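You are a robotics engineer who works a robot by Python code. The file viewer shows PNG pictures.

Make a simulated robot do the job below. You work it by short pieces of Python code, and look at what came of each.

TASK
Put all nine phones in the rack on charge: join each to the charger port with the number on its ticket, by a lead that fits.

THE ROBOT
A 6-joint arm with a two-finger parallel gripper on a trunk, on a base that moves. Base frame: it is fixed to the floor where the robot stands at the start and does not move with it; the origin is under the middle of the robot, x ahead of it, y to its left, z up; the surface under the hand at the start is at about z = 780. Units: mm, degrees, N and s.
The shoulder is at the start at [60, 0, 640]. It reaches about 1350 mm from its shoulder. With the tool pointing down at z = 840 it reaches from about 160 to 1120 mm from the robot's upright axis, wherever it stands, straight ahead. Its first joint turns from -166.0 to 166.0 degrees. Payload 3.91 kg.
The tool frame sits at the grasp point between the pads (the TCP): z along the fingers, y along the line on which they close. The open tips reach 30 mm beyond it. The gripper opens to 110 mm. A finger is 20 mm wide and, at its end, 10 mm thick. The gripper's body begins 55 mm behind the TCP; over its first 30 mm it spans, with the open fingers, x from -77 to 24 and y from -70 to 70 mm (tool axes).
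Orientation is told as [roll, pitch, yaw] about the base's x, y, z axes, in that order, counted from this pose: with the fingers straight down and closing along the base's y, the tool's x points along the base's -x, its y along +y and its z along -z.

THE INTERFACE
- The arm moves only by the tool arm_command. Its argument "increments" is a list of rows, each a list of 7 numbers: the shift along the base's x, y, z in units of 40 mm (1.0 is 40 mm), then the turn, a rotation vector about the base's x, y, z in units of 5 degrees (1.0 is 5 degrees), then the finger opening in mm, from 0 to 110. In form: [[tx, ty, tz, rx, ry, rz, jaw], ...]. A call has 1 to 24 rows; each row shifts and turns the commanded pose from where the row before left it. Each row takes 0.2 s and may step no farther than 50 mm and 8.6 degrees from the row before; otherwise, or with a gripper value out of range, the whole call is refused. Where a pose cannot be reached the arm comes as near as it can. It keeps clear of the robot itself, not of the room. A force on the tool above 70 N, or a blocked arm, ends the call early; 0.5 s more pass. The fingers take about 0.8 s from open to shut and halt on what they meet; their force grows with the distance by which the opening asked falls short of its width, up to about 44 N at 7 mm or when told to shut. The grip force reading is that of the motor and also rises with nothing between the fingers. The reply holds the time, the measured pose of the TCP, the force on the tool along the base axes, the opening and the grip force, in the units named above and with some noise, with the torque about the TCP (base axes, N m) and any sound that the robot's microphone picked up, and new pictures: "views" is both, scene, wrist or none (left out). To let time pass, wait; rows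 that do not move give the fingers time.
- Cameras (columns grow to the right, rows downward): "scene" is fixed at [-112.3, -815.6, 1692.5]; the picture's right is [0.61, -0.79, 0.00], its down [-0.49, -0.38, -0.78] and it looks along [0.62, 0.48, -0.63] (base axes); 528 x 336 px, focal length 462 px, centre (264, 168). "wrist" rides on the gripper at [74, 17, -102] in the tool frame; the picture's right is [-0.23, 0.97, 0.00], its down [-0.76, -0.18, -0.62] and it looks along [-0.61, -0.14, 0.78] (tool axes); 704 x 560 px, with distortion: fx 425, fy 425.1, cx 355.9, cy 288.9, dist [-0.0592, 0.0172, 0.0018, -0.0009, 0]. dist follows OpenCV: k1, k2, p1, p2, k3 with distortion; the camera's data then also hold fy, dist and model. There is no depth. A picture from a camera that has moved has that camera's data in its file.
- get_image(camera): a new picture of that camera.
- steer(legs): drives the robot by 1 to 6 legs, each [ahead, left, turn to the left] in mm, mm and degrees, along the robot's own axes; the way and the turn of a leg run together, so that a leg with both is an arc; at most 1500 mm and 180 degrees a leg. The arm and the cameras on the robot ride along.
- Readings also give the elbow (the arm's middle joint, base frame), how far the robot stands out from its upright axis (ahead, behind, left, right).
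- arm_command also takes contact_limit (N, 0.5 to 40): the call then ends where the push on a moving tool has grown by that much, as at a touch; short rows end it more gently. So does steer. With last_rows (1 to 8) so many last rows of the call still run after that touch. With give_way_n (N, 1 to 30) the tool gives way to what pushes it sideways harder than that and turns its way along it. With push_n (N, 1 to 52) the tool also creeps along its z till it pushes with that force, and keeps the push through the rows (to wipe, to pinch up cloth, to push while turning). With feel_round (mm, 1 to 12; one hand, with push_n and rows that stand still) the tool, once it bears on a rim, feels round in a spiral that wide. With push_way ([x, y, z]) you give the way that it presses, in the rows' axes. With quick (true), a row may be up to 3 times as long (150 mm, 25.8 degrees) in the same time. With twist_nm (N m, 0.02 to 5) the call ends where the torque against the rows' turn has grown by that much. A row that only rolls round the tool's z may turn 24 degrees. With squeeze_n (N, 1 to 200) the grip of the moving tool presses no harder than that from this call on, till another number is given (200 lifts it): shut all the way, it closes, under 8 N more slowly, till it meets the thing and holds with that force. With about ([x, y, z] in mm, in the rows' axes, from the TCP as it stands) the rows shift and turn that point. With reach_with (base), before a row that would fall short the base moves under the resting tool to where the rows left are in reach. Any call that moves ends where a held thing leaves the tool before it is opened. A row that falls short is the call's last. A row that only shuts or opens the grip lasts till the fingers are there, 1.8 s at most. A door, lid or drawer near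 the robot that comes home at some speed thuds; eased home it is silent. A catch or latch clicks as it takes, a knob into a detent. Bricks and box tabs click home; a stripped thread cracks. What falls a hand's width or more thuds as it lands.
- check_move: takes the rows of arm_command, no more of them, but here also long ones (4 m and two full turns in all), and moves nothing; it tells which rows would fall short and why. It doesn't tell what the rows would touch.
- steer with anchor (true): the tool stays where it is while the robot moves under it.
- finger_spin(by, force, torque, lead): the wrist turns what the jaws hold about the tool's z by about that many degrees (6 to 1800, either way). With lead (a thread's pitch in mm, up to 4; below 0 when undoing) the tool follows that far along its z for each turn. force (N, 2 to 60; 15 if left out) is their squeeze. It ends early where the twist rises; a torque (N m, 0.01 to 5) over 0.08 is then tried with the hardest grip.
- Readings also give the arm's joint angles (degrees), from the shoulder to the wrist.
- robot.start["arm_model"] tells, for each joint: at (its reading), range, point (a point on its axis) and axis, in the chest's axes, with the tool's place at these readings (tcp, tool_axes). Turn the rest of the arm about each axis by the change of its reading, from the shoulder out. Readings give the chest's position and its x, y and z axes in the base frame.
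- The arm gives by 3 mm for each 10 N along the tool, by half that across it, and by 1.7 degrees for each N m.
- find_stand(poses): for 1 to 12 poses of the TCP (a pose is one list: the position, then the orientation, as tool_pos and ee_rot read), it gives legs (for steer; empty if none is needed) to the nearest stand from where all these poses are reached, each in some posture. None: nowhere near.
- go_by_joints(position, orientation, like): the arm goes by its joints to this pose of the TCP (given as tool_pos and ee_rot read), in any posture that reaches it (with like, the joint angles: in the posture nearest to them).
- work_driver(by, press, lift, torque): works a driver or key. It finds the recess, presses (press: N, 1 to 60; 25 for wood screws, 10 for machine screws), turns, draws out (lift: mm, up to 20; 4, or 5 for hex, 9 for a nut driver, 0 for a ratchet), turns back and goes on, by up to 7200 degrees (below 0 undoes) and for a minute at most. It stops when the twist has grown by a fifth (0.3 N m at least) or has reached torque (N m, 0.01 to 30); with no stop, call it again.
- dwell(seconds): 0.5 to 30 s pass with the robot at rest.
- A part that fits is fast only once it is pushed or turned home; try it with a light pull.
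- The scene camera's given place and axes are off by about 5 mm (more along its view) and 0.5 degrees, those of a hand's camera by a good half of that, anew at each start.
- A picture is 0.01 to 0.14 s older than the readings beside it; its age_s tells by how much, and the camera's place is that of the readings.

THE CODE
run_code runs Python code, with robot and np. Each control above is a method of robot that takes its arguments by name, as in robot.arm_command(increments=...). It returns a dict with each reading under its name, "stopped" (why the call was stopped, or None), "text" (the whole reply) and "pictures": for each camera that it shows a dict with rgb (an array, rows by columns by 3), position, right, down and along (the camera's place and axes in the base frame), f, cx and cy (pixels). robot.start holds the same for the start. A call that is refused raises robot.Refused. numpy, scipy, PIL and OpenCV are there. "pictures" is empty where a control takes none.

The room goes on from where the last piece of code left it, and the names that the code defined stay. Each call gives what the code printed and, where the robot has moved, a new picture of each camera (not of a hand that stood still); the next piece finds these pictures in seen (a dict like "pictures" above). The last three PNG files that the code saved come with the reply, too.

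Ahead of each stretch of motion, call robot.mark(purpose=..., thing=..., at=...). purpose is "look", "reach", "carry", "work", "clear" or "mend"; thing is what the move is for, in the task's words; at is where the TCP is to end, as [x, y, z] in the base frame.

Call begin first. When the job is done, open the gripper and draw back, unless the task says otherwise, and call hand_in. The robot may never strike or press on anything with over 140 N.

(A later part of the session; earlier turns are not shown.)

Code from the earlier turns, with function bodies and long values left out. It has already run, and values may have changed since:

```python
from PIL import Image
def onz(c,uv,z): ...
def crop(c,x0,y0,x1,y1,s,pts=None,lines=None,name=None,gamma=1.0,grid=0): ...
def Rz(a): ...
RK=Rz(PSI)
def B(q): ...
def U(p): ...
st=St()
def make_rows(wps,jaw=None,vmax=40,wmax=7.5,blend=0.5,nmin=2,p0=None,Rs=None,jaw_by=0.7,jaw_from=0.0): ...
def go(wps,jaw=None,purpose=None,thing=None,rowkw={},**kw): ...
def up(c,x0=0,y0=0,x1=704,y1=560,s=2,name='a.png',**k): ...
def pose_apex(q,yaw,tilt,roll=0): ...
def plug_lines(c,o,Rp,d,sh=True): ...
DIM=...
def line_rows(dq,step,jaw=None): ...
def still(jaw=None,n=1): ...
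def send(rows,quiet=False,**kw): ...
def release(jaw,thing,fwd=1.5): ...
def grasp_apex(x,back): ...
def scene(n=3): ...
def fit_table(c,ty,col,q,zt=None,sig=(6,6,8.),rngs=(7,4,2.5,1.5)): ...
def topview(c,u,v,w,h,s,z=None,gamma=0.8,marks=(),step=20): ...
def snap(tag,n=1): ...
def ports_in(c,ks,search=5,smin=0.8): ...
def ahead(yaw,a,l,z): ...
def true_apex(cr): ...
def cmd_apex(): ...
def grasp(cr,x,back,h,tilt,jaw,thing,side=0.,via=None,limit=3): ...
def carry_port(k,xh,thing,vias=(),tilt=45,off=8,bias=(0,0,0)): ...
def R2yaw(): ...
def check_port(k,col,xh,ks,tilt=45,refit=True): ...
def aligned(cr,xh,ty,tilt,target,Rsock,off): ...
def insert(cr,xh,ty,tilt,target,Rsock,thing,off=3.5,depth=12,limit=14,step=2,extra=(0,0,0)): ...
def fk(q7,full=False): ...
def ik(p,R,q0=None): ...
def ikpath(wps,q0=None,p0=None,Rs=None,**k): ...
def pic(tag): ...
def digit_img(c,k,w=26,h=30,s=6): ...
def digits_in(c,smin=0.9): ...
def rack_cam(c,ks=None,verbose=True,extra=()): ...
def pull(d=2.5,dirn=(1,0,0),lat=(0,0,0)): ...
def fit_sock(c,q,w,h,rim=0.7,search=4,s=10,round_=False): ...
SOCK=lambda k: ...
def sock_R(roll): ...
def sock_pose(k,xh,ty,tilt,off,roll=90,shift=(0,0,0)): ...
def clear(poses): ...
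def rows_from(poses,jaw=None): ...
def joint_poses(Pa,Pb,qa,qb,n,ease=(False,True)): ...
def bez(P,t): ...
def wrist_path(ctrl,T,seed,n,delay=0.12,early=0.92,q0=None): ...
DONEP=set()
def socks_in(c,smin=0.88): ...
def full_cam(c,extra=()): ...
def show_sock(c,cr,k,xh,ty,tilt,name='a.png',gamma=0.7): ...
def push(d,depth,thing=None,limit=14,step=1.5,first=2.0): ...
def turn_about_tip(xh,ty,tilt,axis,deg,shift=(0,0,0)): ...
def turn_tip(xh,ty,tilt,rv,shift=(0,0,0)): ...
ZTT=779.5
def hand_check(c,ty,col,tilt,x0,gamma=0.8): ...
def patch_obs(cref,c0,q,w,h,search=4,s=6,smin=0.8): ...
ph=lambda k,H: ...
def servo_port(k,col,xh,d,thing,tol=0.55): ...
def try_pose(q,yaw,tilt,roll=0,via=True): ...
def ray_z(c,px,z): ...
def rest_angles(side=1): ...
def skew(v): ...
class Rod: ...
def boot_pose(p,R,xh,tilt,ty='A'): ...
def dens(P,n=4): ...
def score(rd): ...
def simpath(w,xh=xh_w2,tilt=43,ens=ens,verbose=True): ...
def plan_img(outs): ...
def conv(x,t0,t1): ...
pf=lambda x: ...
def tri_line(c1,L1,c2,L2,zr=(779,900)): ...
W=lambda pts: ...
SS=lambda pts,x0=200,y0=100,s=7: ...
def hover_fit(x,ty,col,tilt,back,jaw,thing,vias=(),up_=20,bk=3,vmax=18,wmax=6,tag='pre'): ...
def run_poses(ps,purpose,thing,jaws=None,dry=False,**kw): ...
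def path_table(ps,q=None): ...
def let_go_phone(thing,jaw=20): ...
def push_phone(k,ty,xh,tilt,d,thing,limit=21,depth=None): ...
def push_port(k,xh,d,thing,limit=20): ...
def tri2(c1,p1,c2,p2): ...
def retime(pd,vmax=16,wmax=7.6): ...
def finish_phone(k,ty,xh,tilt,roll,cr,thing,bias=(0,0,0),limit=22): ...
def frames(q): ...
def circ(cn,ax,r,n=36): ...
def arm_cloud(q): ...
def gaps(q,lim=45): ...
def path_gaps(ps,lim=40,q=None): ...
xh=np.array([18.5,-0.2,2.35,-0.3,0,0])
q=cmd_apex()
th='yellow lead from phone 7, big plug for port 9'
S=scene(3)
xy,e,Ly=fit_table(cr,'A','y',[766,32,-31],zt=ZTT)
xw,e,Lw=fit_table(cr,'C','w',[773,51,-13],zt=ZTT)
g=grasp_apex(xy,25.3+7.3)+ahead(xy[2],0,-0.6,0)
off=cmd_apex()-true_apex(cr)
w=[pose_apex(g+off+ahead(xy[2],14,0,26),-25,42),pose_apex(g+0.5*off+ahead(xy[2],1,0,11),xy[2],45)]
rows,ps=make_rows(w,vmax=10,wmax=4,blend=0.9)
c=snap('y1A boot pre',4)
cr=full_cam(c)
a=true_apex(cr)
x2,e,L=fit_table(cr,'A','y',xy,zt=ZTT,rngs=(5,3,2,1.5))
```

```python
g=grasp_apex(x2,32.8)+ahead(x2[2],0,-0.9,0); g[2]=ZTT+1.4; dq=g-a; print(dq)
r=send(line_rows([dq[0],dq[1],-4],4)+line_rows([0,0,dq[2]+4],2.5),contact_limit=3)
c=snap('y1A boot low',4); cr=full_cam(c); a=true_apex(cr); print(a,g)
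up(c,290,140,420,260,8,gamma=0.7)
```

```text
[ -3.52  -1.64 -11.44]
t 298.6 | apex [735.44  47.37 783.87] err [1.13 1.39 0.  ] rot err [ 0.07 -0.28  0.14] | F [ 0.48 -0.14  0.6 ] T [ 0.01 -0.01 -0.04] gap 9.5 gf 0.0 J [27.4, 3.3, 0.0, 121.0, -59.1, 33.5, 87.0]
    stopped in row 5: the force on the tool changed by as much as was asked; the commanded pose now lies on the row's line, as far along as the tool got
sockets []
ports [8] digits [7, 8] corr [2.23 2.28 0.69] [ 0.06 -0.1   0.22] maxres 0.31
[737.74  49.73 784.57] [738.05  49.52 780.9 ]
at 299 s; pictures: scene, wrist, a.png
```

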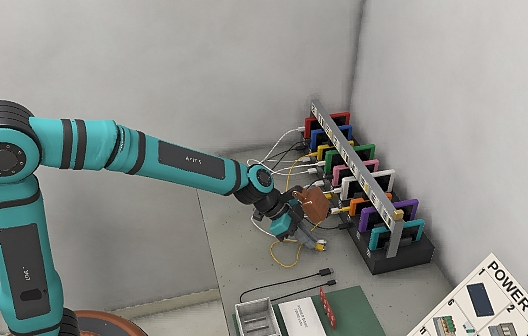

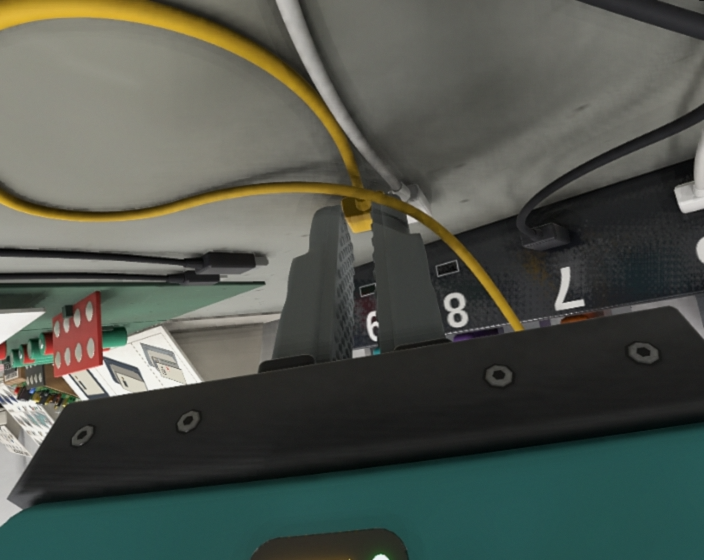

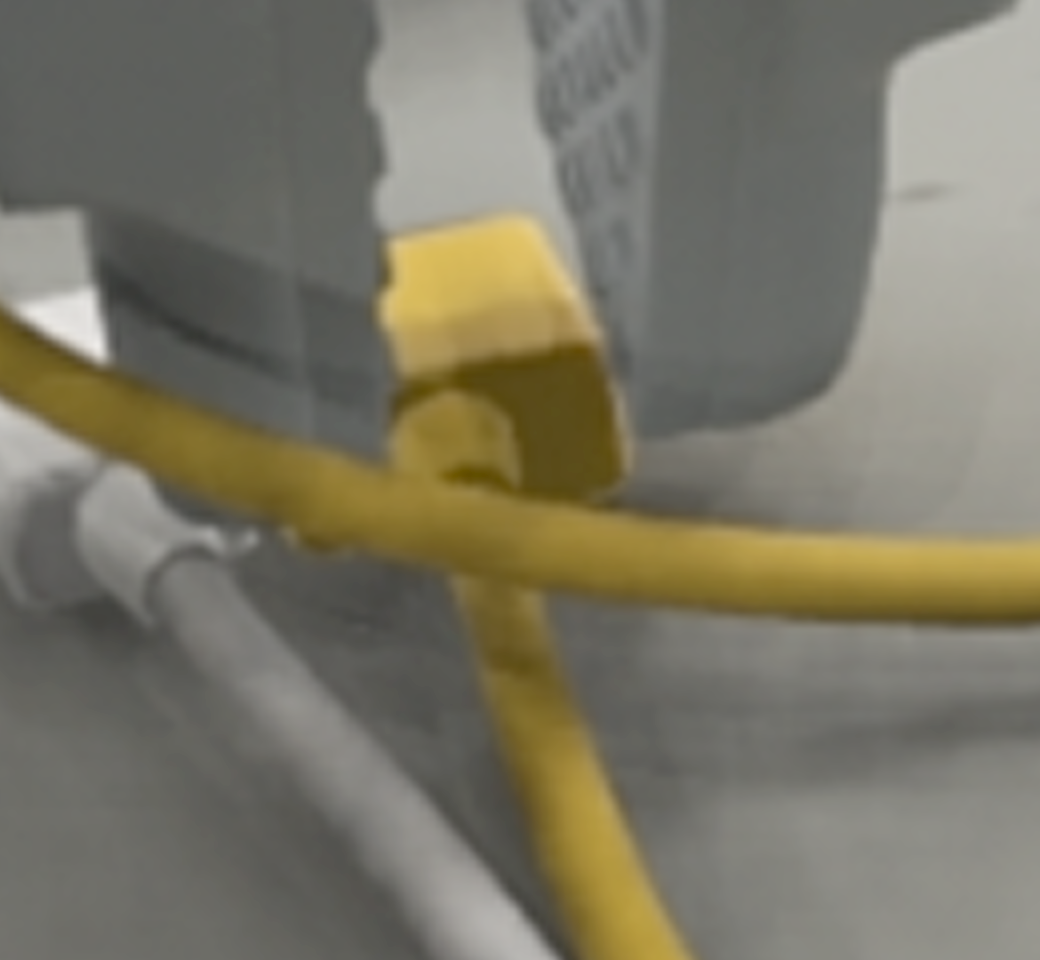

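```python
robot.mark(purpose='mend',thing='nudge the small white plug away from the big yellow plug',at=[float(v) for v in st.p])
rows=line_rows([0,0,-0.9],2)
for j in (14,19,24,29):
    rows+=line_rows(ahead(-31,0,0.4,-0.1),2,jaw=j)
r=send(rows)
c=snap('spread',4); cr=full_cam(c); a=true_apex(cr); print(a)
up(c,280,130,460,260,7,gamma=0.7)
S=scene(4); crop(S,270,210,350,270,12,name='s3.png');
```

```text
t 300.2 | apex [735.45  47.39 783.12] err [ 0.36 -0.06  0.6 ] rot err [ 0.24 -0.15  0.21] | F [-1.08 -0.57  1.9 ] T [-0.01 -0.03 -0.02] gap 28.9 gf 0.1 J [27.3, 3.4, 0.0, 120.9, -58.9, 33.6, 87.0]
sockets []
ports [] digits [7] corr [1.7  3.48 0.31] [-0.01 -0.03  0.25] maxres 0.15
[737.2   50.91 783.44]
at 300 s; pictures: scene, wrist, a.png, s3.png
```

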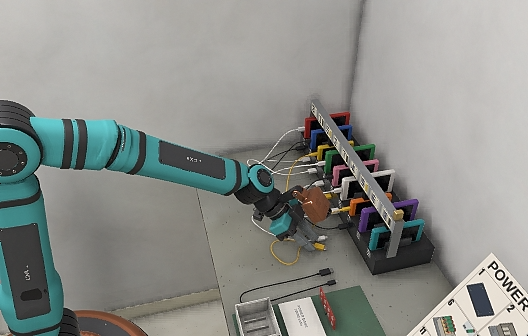

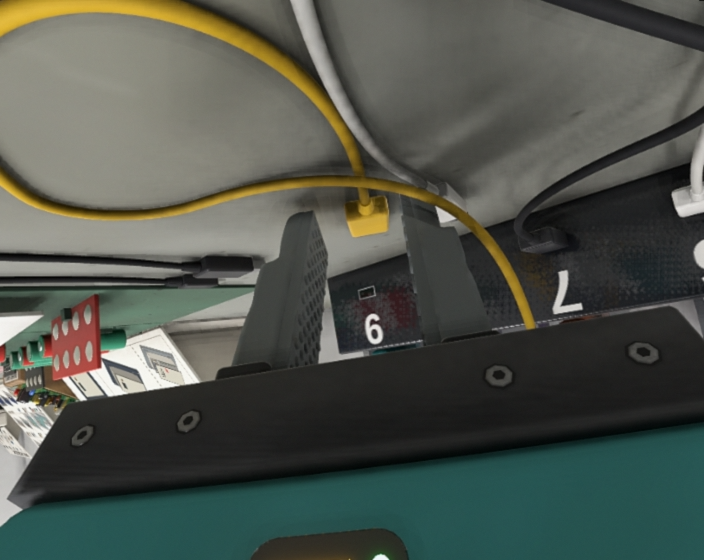

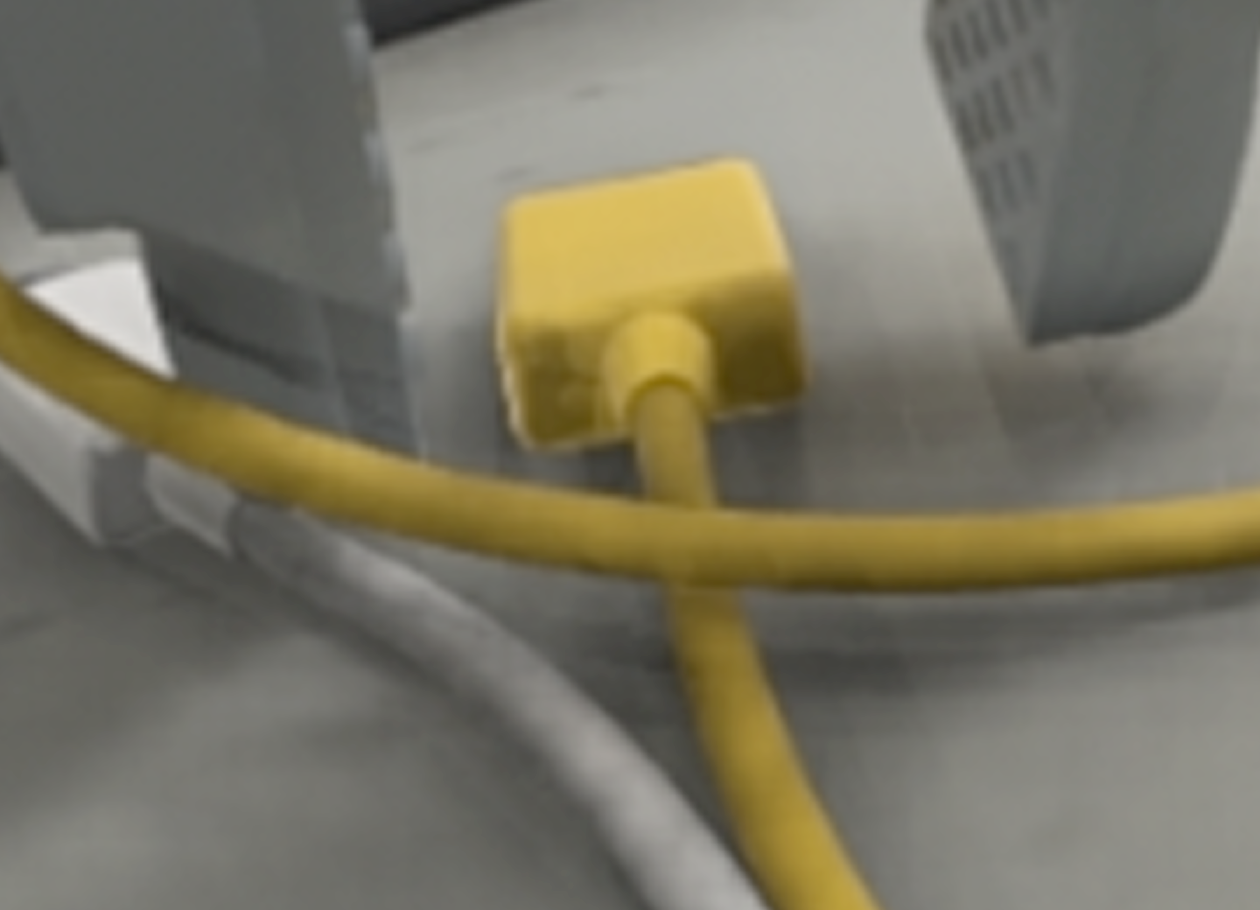

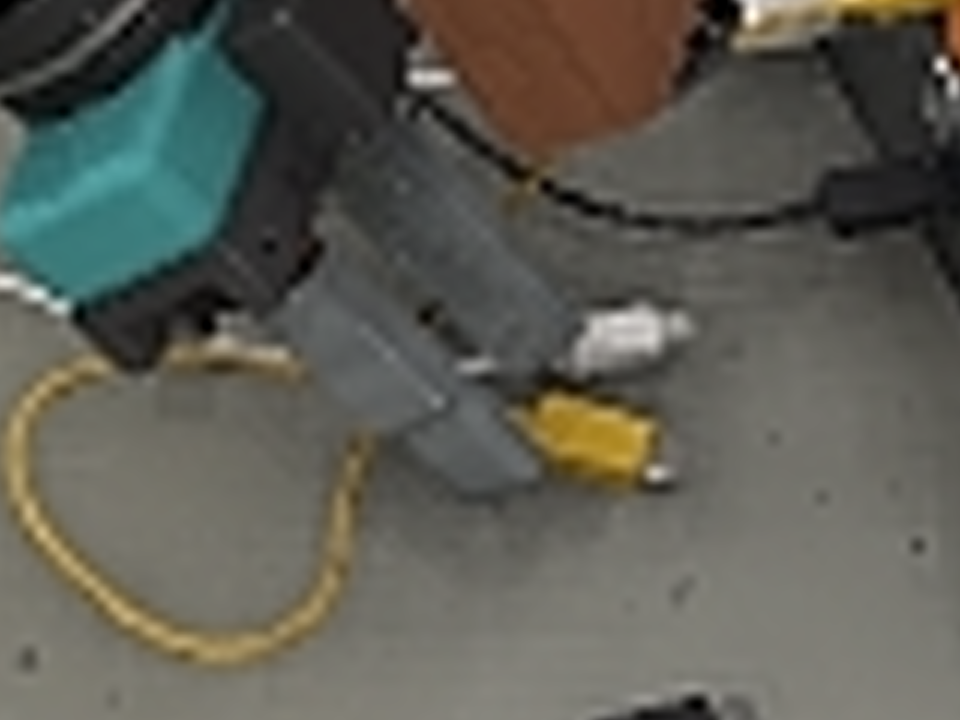

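```python
xy2,e,Ly=fit_table(cr,'A','y',[767.5,35.5,-37],zt=ZTT,rngs=(6,4,2.5,1.5)); print(xy2,e)
for px in SS([(578,352),(665,330),(540,410),(650,452)],270,210,12): print(U(onz(S,px,ZTT+4)[0]).round(1))
def PL(c_,x_,ty): return plug_lines(c_,B([x_[0],x_[1],ZTT+DIM[ty]['H']/2]),RK@Rz(x_[2]),DIM[ty])
xw2=np.array([774,62.5,1.])
o1=up(c,280,130,480,260,6,gamma=0.7,lines=Ly+PL(cr,xw2,'C'))
o2=crop(S,295,225,340,260,22,lines=PL(S,xy2,'A')+PL(S,xw2,'C'),name='s3.png')
```

```text
[768.29  30.96 -37.98] (0.25, 71)
[764.3  63.1 783.5]
[785.5  64.3 783.5]
[750.1  49.1 783.5]
[769.1  31.3 783.5]
at 300 s; pictures: a.png, s3.png
```

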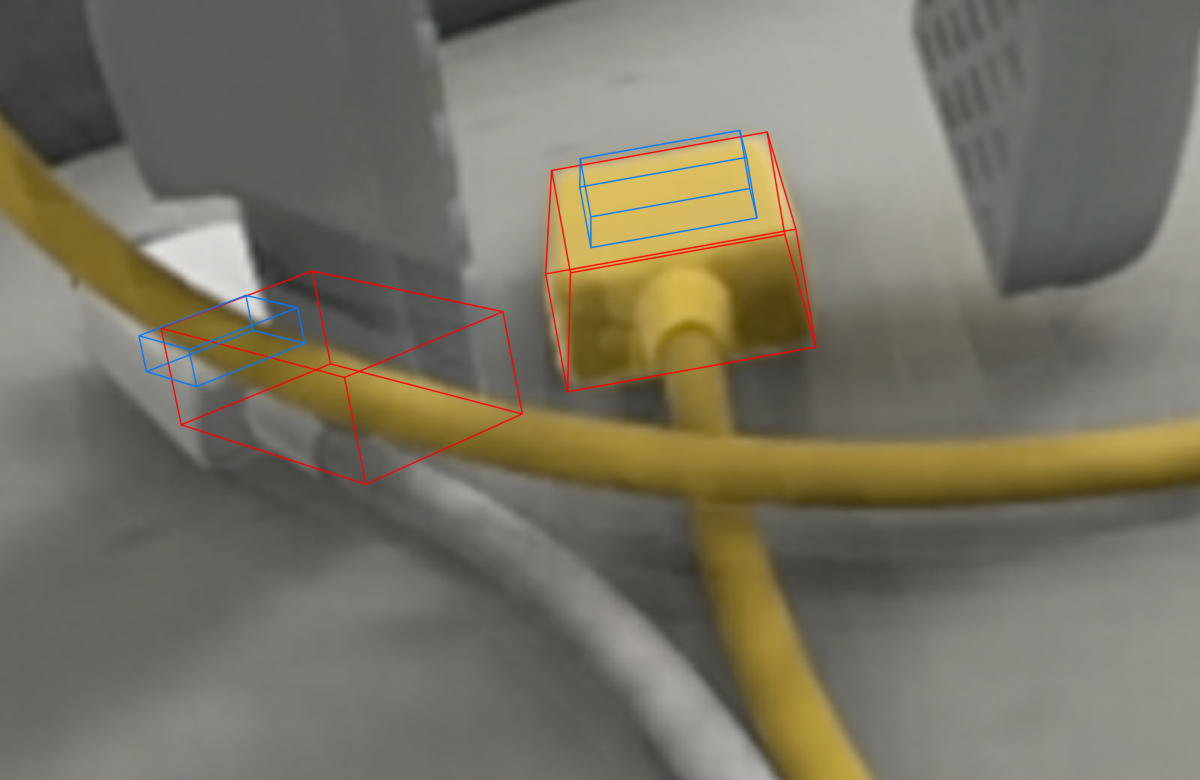

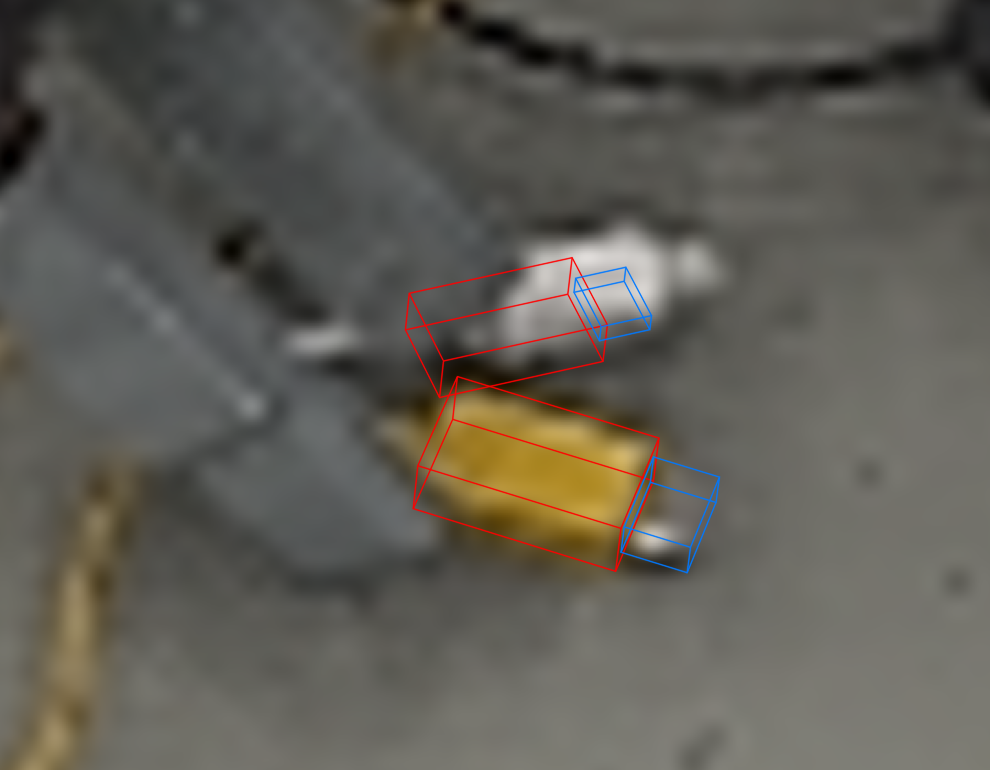

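```python
r=send(line_rows(ahead(-31,0,4.5,0),2.3),quiet=True)
g=grasp_apex(xy2,18.5); off=cmd_apex()-(a+ahead(-31,0,4.5,0)); q=cmd_apex()
g1=g+off; g1[2]=q[2]+6.5
r=go([pose_apex(q+[1,0,6],-33,45),pose_apex(g1,-38,45)],jaw=21,purpose='reach',thing=th,rowkw=dict(vmax=6,wmax=2.5,blend=0.6,jaw_from=0.4))
c=snap('y1A pre',4); cr=full_cam(c); a=true_apex(cr)
xy3,e,Ly=fit_table(cr,'A','y',xy2,zt=ZTT,rngs=(6,4,2.5,1.5)); print(xy3,e,'apex',a,grasp_apex(xy3,18.5))
up(c,280,120,480,250,6,gamma=0.7,lines=Ly)
S=scene(4); crop(S,280,215,345,265,14,name='s3.png');
```

```text
t 302.6 | apex [752.56  39.83 788.92] err [ 1.18  0.95 -0.  ] rot err [ 0.36  0.23 -0.06] | F [ 0.7 -0.6 -0.3] T [ 0.02  0.02 -0.02] gap 21.2 gf 0.1 J [27.4, 5.4, 0.0, 117.6, -57.0, 38.2, 88.7]
sockets []
ports [] digits [7] corr [2.02 3.27 0.82] [ 0.01 -0.07  0.18] maxres 0.13
[771.57  31.7  -30.26] (0.32, 53) apex [754.63  43.15 789.75] [755.59  41.02 779.6 ]
at 303 s; pictures: scene, wrist, a.png, s3.png
```

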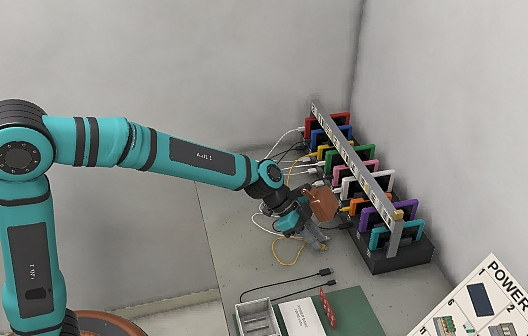

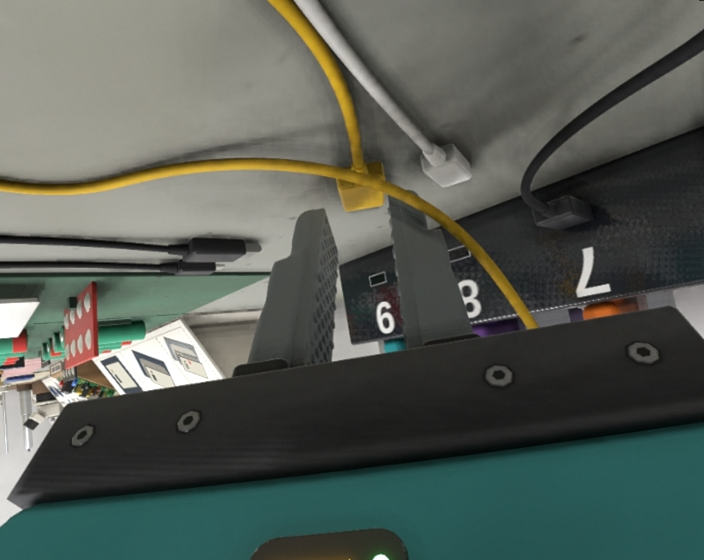

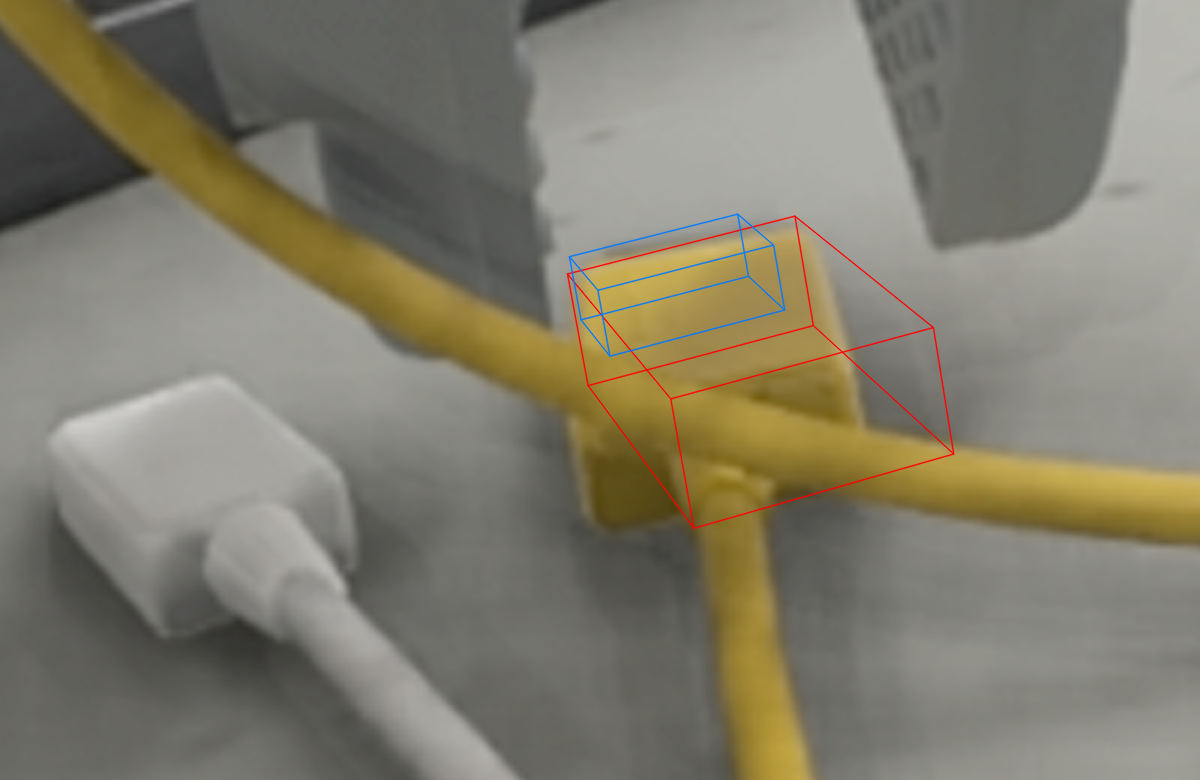

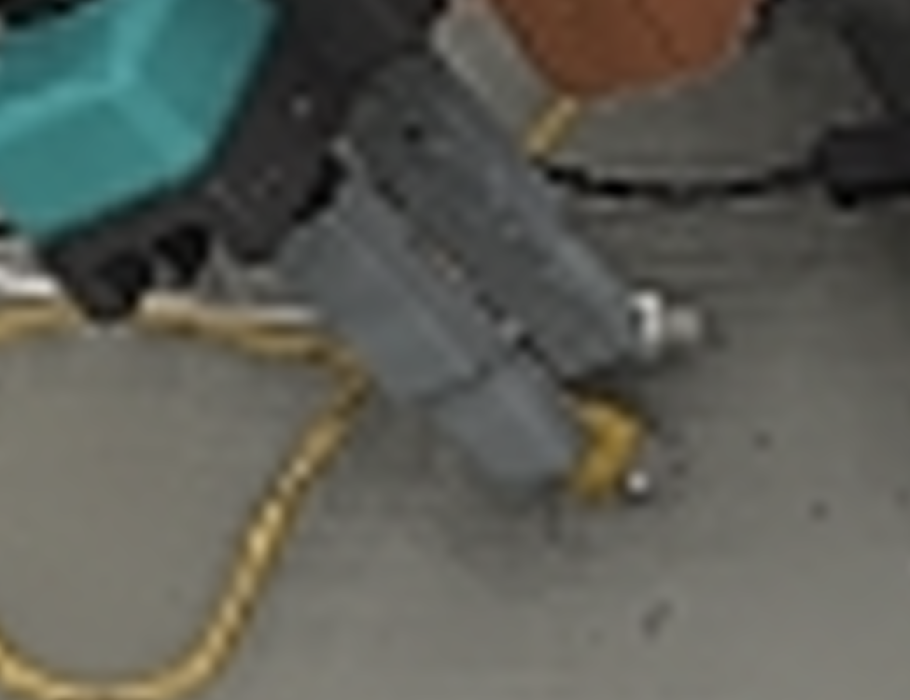

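```python
def upx(a,b,x1,y1,s): return (x1-(a+0.5)/s-0.5,y1-(b+0.5)/s-0.5)
rl=U(onz(cr,upx(594,532,480,250,6),ZTT)[0]); fl=U(onz(cr,upx(580,268,480,250,6),ZTT+7.6)[0]); fr=U(onz(cr,upx(812,225,480,250,6),ZTT+7.6)[0]); print(rl,fl,fr)
ya=np.degrees(np.arctan2(*(fl-rl)[[1,0]])); fc=(fl+fr)/2; print(ya,fc)
xy3,e,Ly=fit_table(cr,'A','y',[fc[0]+0.5,fc[1]-0.5,ya],zt=ZTT,sig=(1.5,1.5,2),rngs=(2,1.5,1.2)); print(xy3,e,'apex',a,grasp_apex(xy3,18.5))
xw3,e,Lw=fit_table(cr,'C','w',[783,62,-10],zt=ZTT); print(xw3,e)
up(c,280,120,480,250,6,gamma=0.7,lines=Ly+Lw,name='f.png');
```

```text
[758.75  53.9  779.5 ] [775.37  37.33 787.1 ] [765.15  26.11 787.1 ]
-44.9236685268135 [770.26  31.72 787.1 ]
[770.96  31.22 -44.16] (0.16, 76) apex [754.63  43.15 789.75] [757.69  44.11 779.6 ]
[790.    60.5  -10.86] (0.28, 43)
at 303 s; pictures: f.png
```

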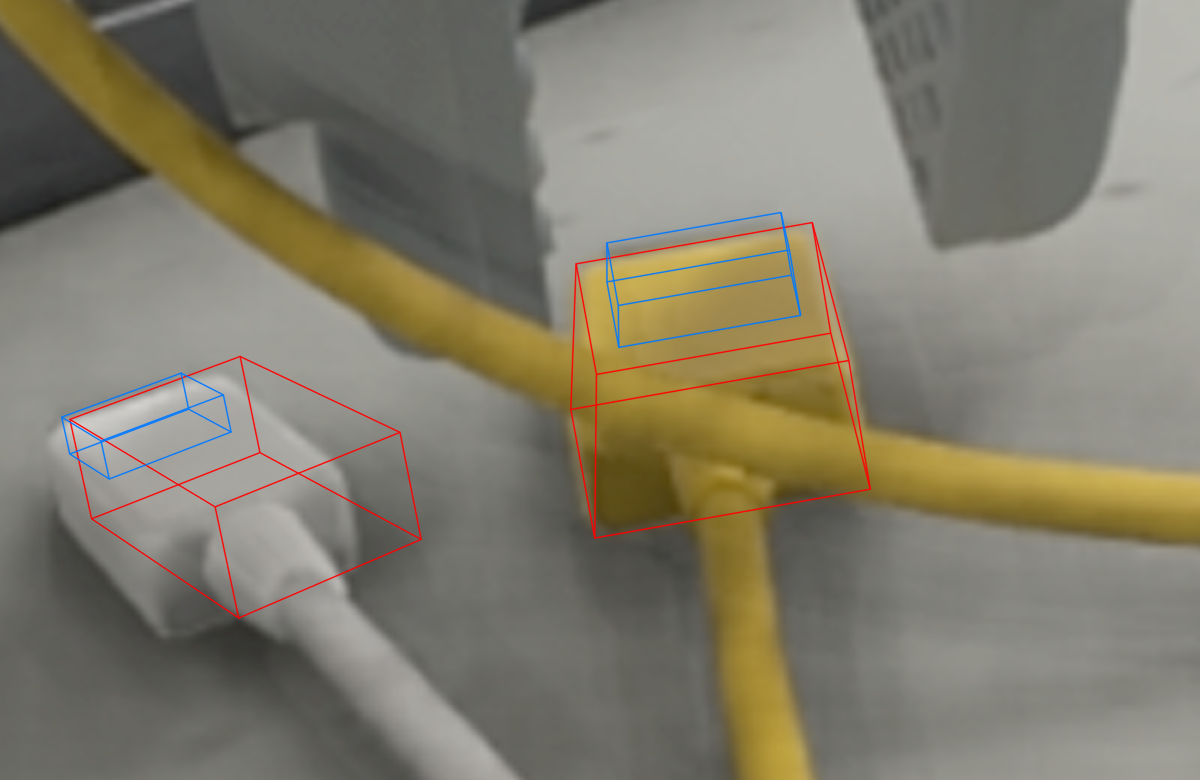

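```python
g=grasp_apex(xy3,18.5)+ahead(xy3[2],0,-0.6,0); g[2]=ZTT+2.0; off=cmd_apex()-a
g1=g.copy(); g1[2]=ZTT+8.5
r=go([pose_apex(g1+off,-43,45),pose_apex(g+off,-43,45)],purpose='reach',thing=th,rowkw=dict(vmax=3,wmax=2.5,blend=0.3),contact_limit=3)
c=snap('y1A low',4); cr=full_cam(c); a=true_apex(cr); print(a,g)
x2,e,Ly=fit_table(cr,'A','y',xy3,zt=ZTT,sig=(1.5,1.5,2),rngs=(3,2,1.5,1.2)); print(x2,e)
up(c,280,140,460,260,6,gamma=0.7,lines=Ly,name='f.png')
if not r['stopped'] and a[2]<ZTT+3.6:
    r=send(still(0,2)); c=snap('y1A grip',4); xh=hand_check(c,'A','y',45,[18.5,0,ZTT+3.8-a[2],0,0,0])
```

```text
t 304.1 | apex [753.42  40.03 780.62] err [-0.6   0.61 -0.05] rot err [ 0.38  0.2  -0.06] | F [-0.54 -0.28  0.6 ] T [0. 0. 0.] gap 21.2 gf 0.0 J [26.5, 6.9, 0.0, 116.8, -57.8, 42.1, 93.9]
sockets []
ports [] digits [] corr [0. 0. 0.] [0. 0. 0.] maxres 0.0
[753.42  40.03 780.62] [757.27  43.68 781.5 ]
[767.75  33.92 -44.82] (0.11, 33)
t 304.9 | apex [753.5   40.09 780.32] err [-0.52  0.67 -0.35] rot err [ 0.38  0.2  -0.06] | F [-0.35 -1.52  1.5 ] T [ 0.   -0.02 -0.02] gap 14.5 gf 43.9 J [26.4, 6.9, 0.0, 116.8, -57.7, 42.1, 93.8]
    mean force: [0.07, -0.37, 0.61]
hand [18.46  0.08  2.2   1.    1.81 -0.31] (0.14, 42)
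at 305 s; pictures: scene, wrist, f.png, a.png
```

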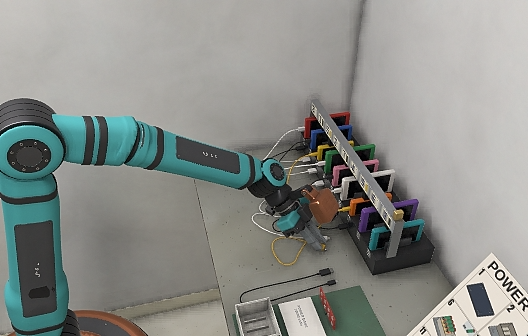

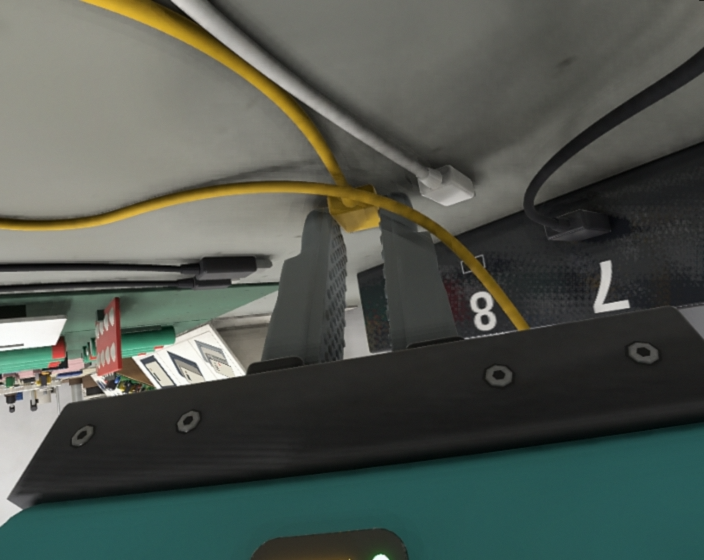

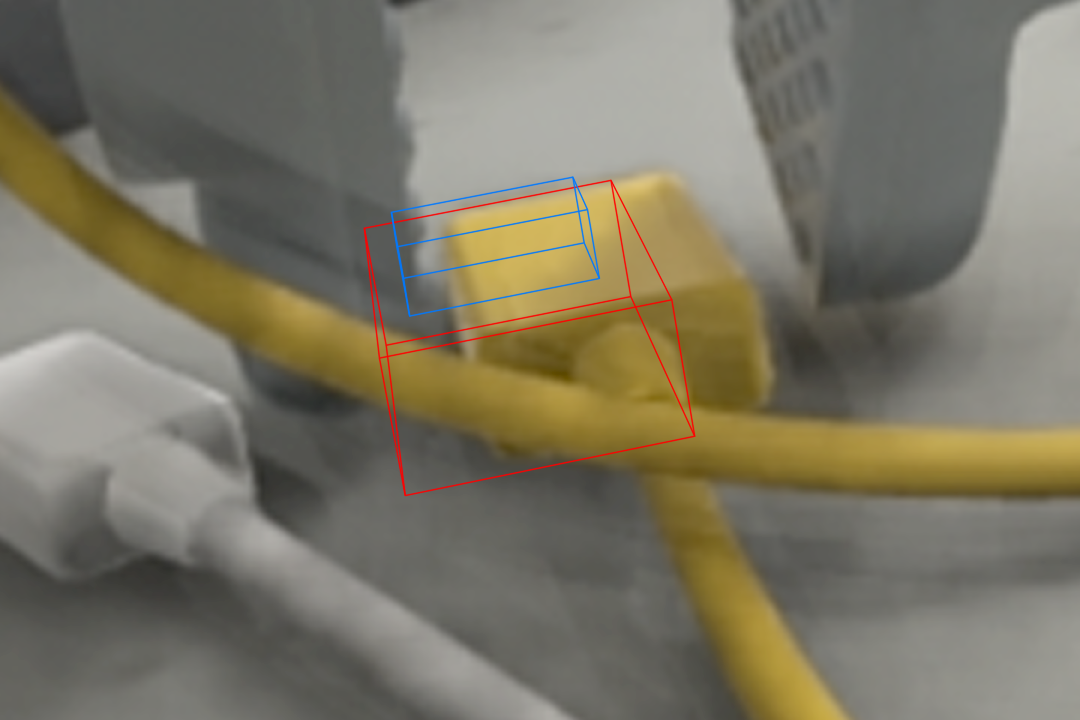

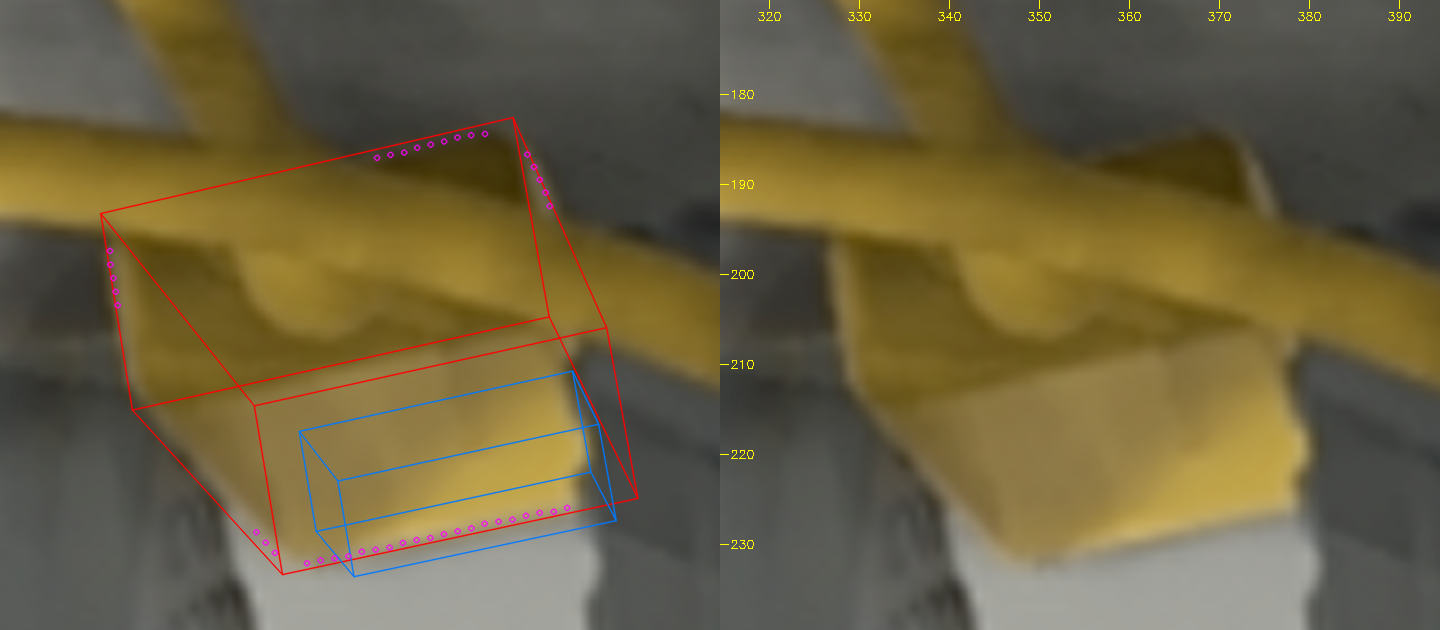

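```python
xh=np.array([18.2,0.05,2.2,0.6,1.0,0])
r=carry_port(9,xh,th,vias=[pose_apex([782,-5,799],-22,45)],bias=(-1,-2,-0.5))
c,cr,xh,d=check_port(9,'y',xh,None)
S=scene(3); crop(S,200,140,360,300,7,name='s3.png');
```

```text
t 308.0 | apex [819.48 -44.88 796.72] err [0.37 1.79 1.12] rot err [ 0.35 -0.   -0.15] | F [-0.6 -0.2 -0.9] T [-0.02 -0.01  0.  ] gap 14.5 gf 43.6 J [44.8, 7.7, 0.0, 114.2, 21.9, 14.1, -26.0]
ports [] digits [8] corr [-0.17  0.67  0.11] [ 0.01 -0.    0.04] maxres 0.04
hand [18.18  0.03  2.17  1.13  1.49 -0.39] (0.19, 44)
to go [ 8.82 -0.64 -0.87]
at 308 s; pictures: scene, wrist, a.png, s3.png
```

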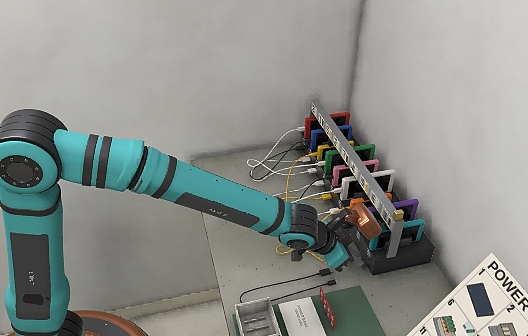

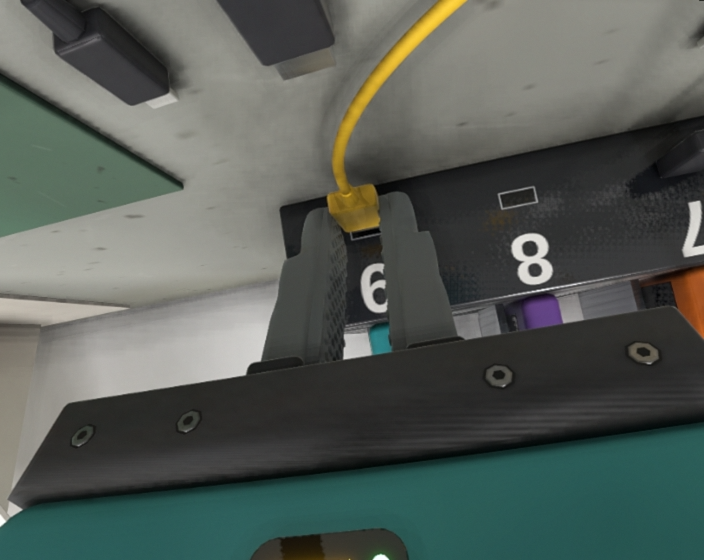

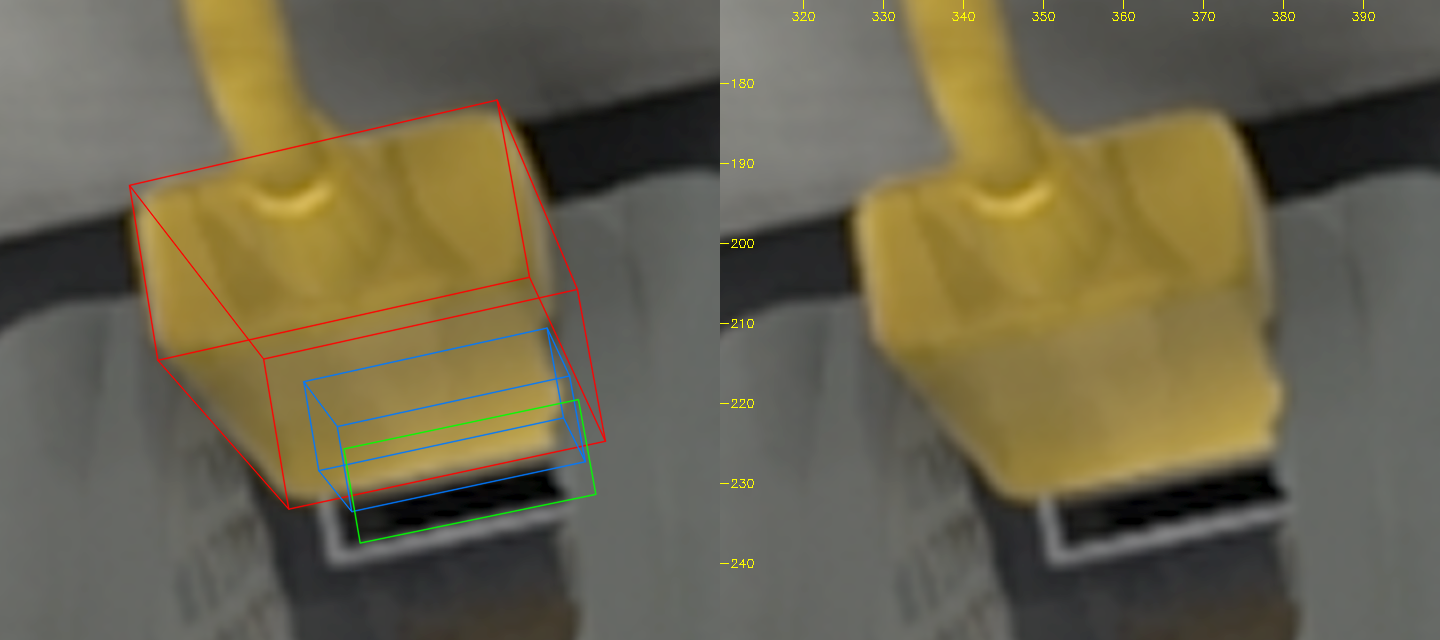

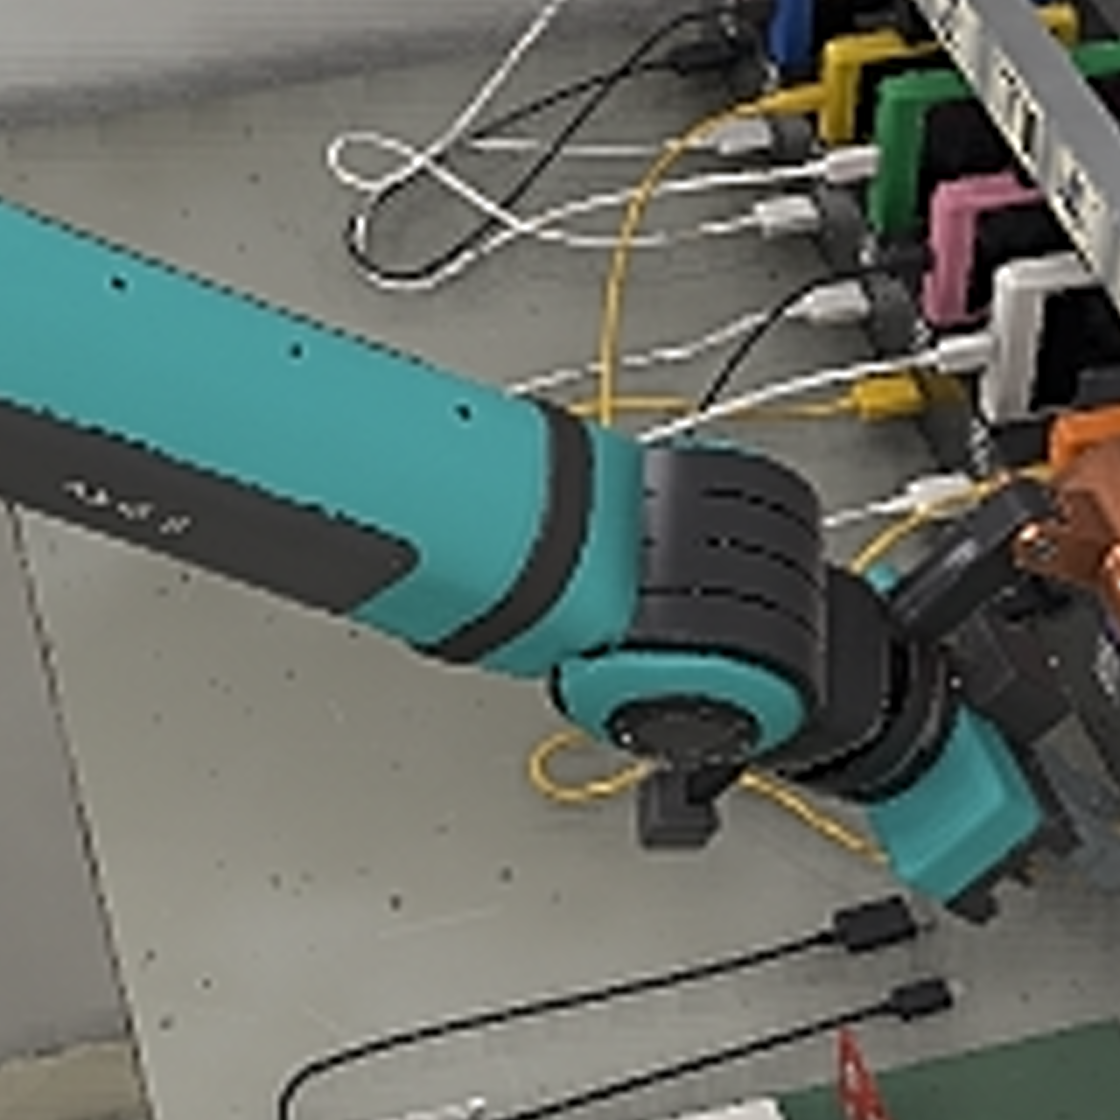

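```python
robot.mark(purpose='work',thing='big yellow plug into port 9',at=[float(v) for v in st.p+B([17,-1.5,-0.8])])
r=send(line_rows([4.2,-1.6,-0.8],2.4))
c,cr,xh,d=check_port(9,'y',xh,None,refit=False)
print(ports_in(cr,[8,9],smin=0.5))
```

```text
t 308.9 | apex [825.12 -46.76 795.24] err [1.77 1.48 0.42] rot err [ 0.35 -0.1  -0.05] | F [ 0.18 -0.24  0.7 ] T [ 0.    0.   -0.01] gap 14.5 gf 44.0 J [44.8, 8.1, 0.0, 113.7, 21.9, 14.2, -26.0]
ports [] digits [8] corr [-0.4   1.53  1.15] [ 0.06 -0.04  0.06] maxres 0.08
to go [ 3.39  0.3  -0.51]
{8: (array([854.5,  17.1, 798.2]), array([522.53, 193.71]))}
at 309 s; pictures: scene, wrist, a.png
```

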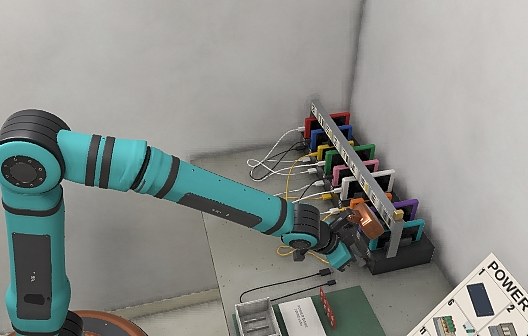

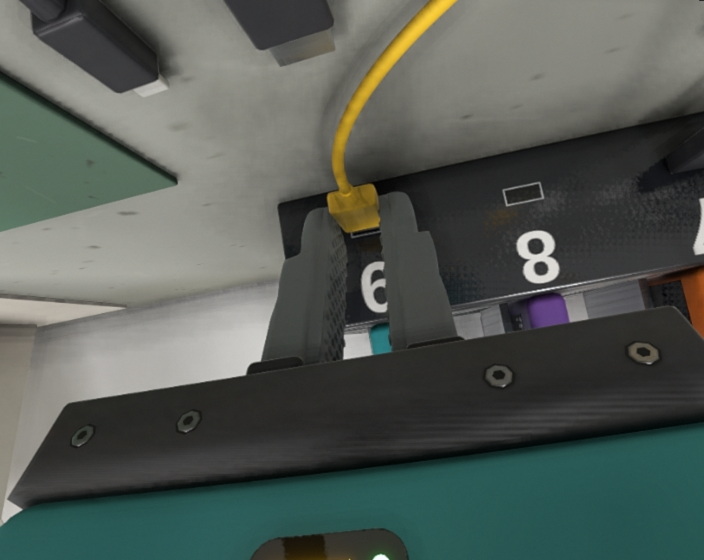

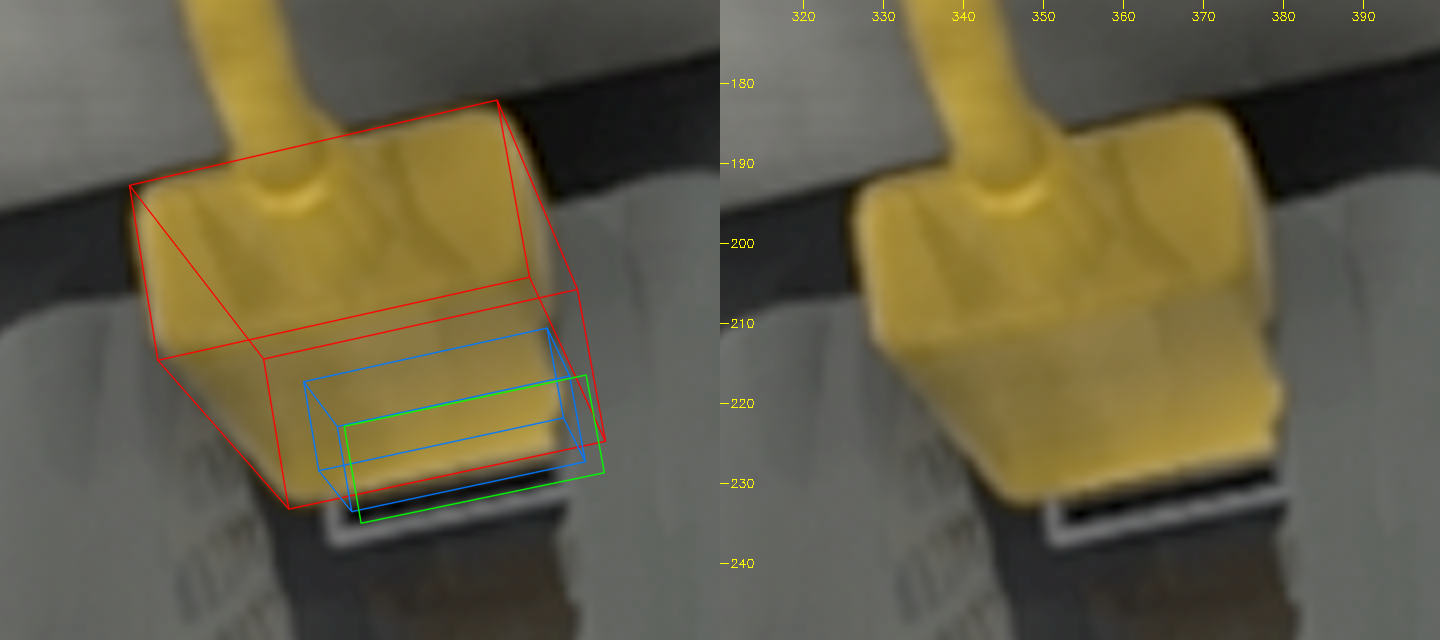

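```python
ok,c,cr=push_port(9,xh,[4.0,-0.55,-0.4],'big yellow plug into port 9')
```

```text
t 311.5 | apex [833.4  -46.05 795.79] err [0.01 2.68 1.52] rot err [0.43 0.5  0.22] | F [-1.73  2.45  3.5 ] T [ 0.04 -0.07  0.06] gap 14.5 gf 44.2 J [44.9, 9.1, 0.0, 112.3, 22.0, 15.3, -26.4]
    heard: snap | stopped in row 11: the force on the tool changed by as much as was asked; the commanded pose now lies on the row's line, as far along as the tool got
moved [8.28 0.71 0.55]
ports [] digits [8] corr [0.02 0.36 1.09] [ 0.05 -0.03  0.01] maxres 0.05
snap to go [-5.33  0.66 -0.71]
t 312.4 | apex [833.31 -46.13 795.49] err [2.33 1.74 0.41] rot err [-0.07 -0.3   0.33] | F [7.   3.68 3.8 ] T [ 0.13 -0.28  0.05] gap 14.5 gf 43.8 J [44.8, 8.9, 0.0, 112.8, 22.9, 14.2, -27.7]
    mean force: [7.29, -1.13, 3.47]
pull moved [-0.09 -0.08 -0.3 ]
held True
at 312 s; pictures: scene, wrist
```

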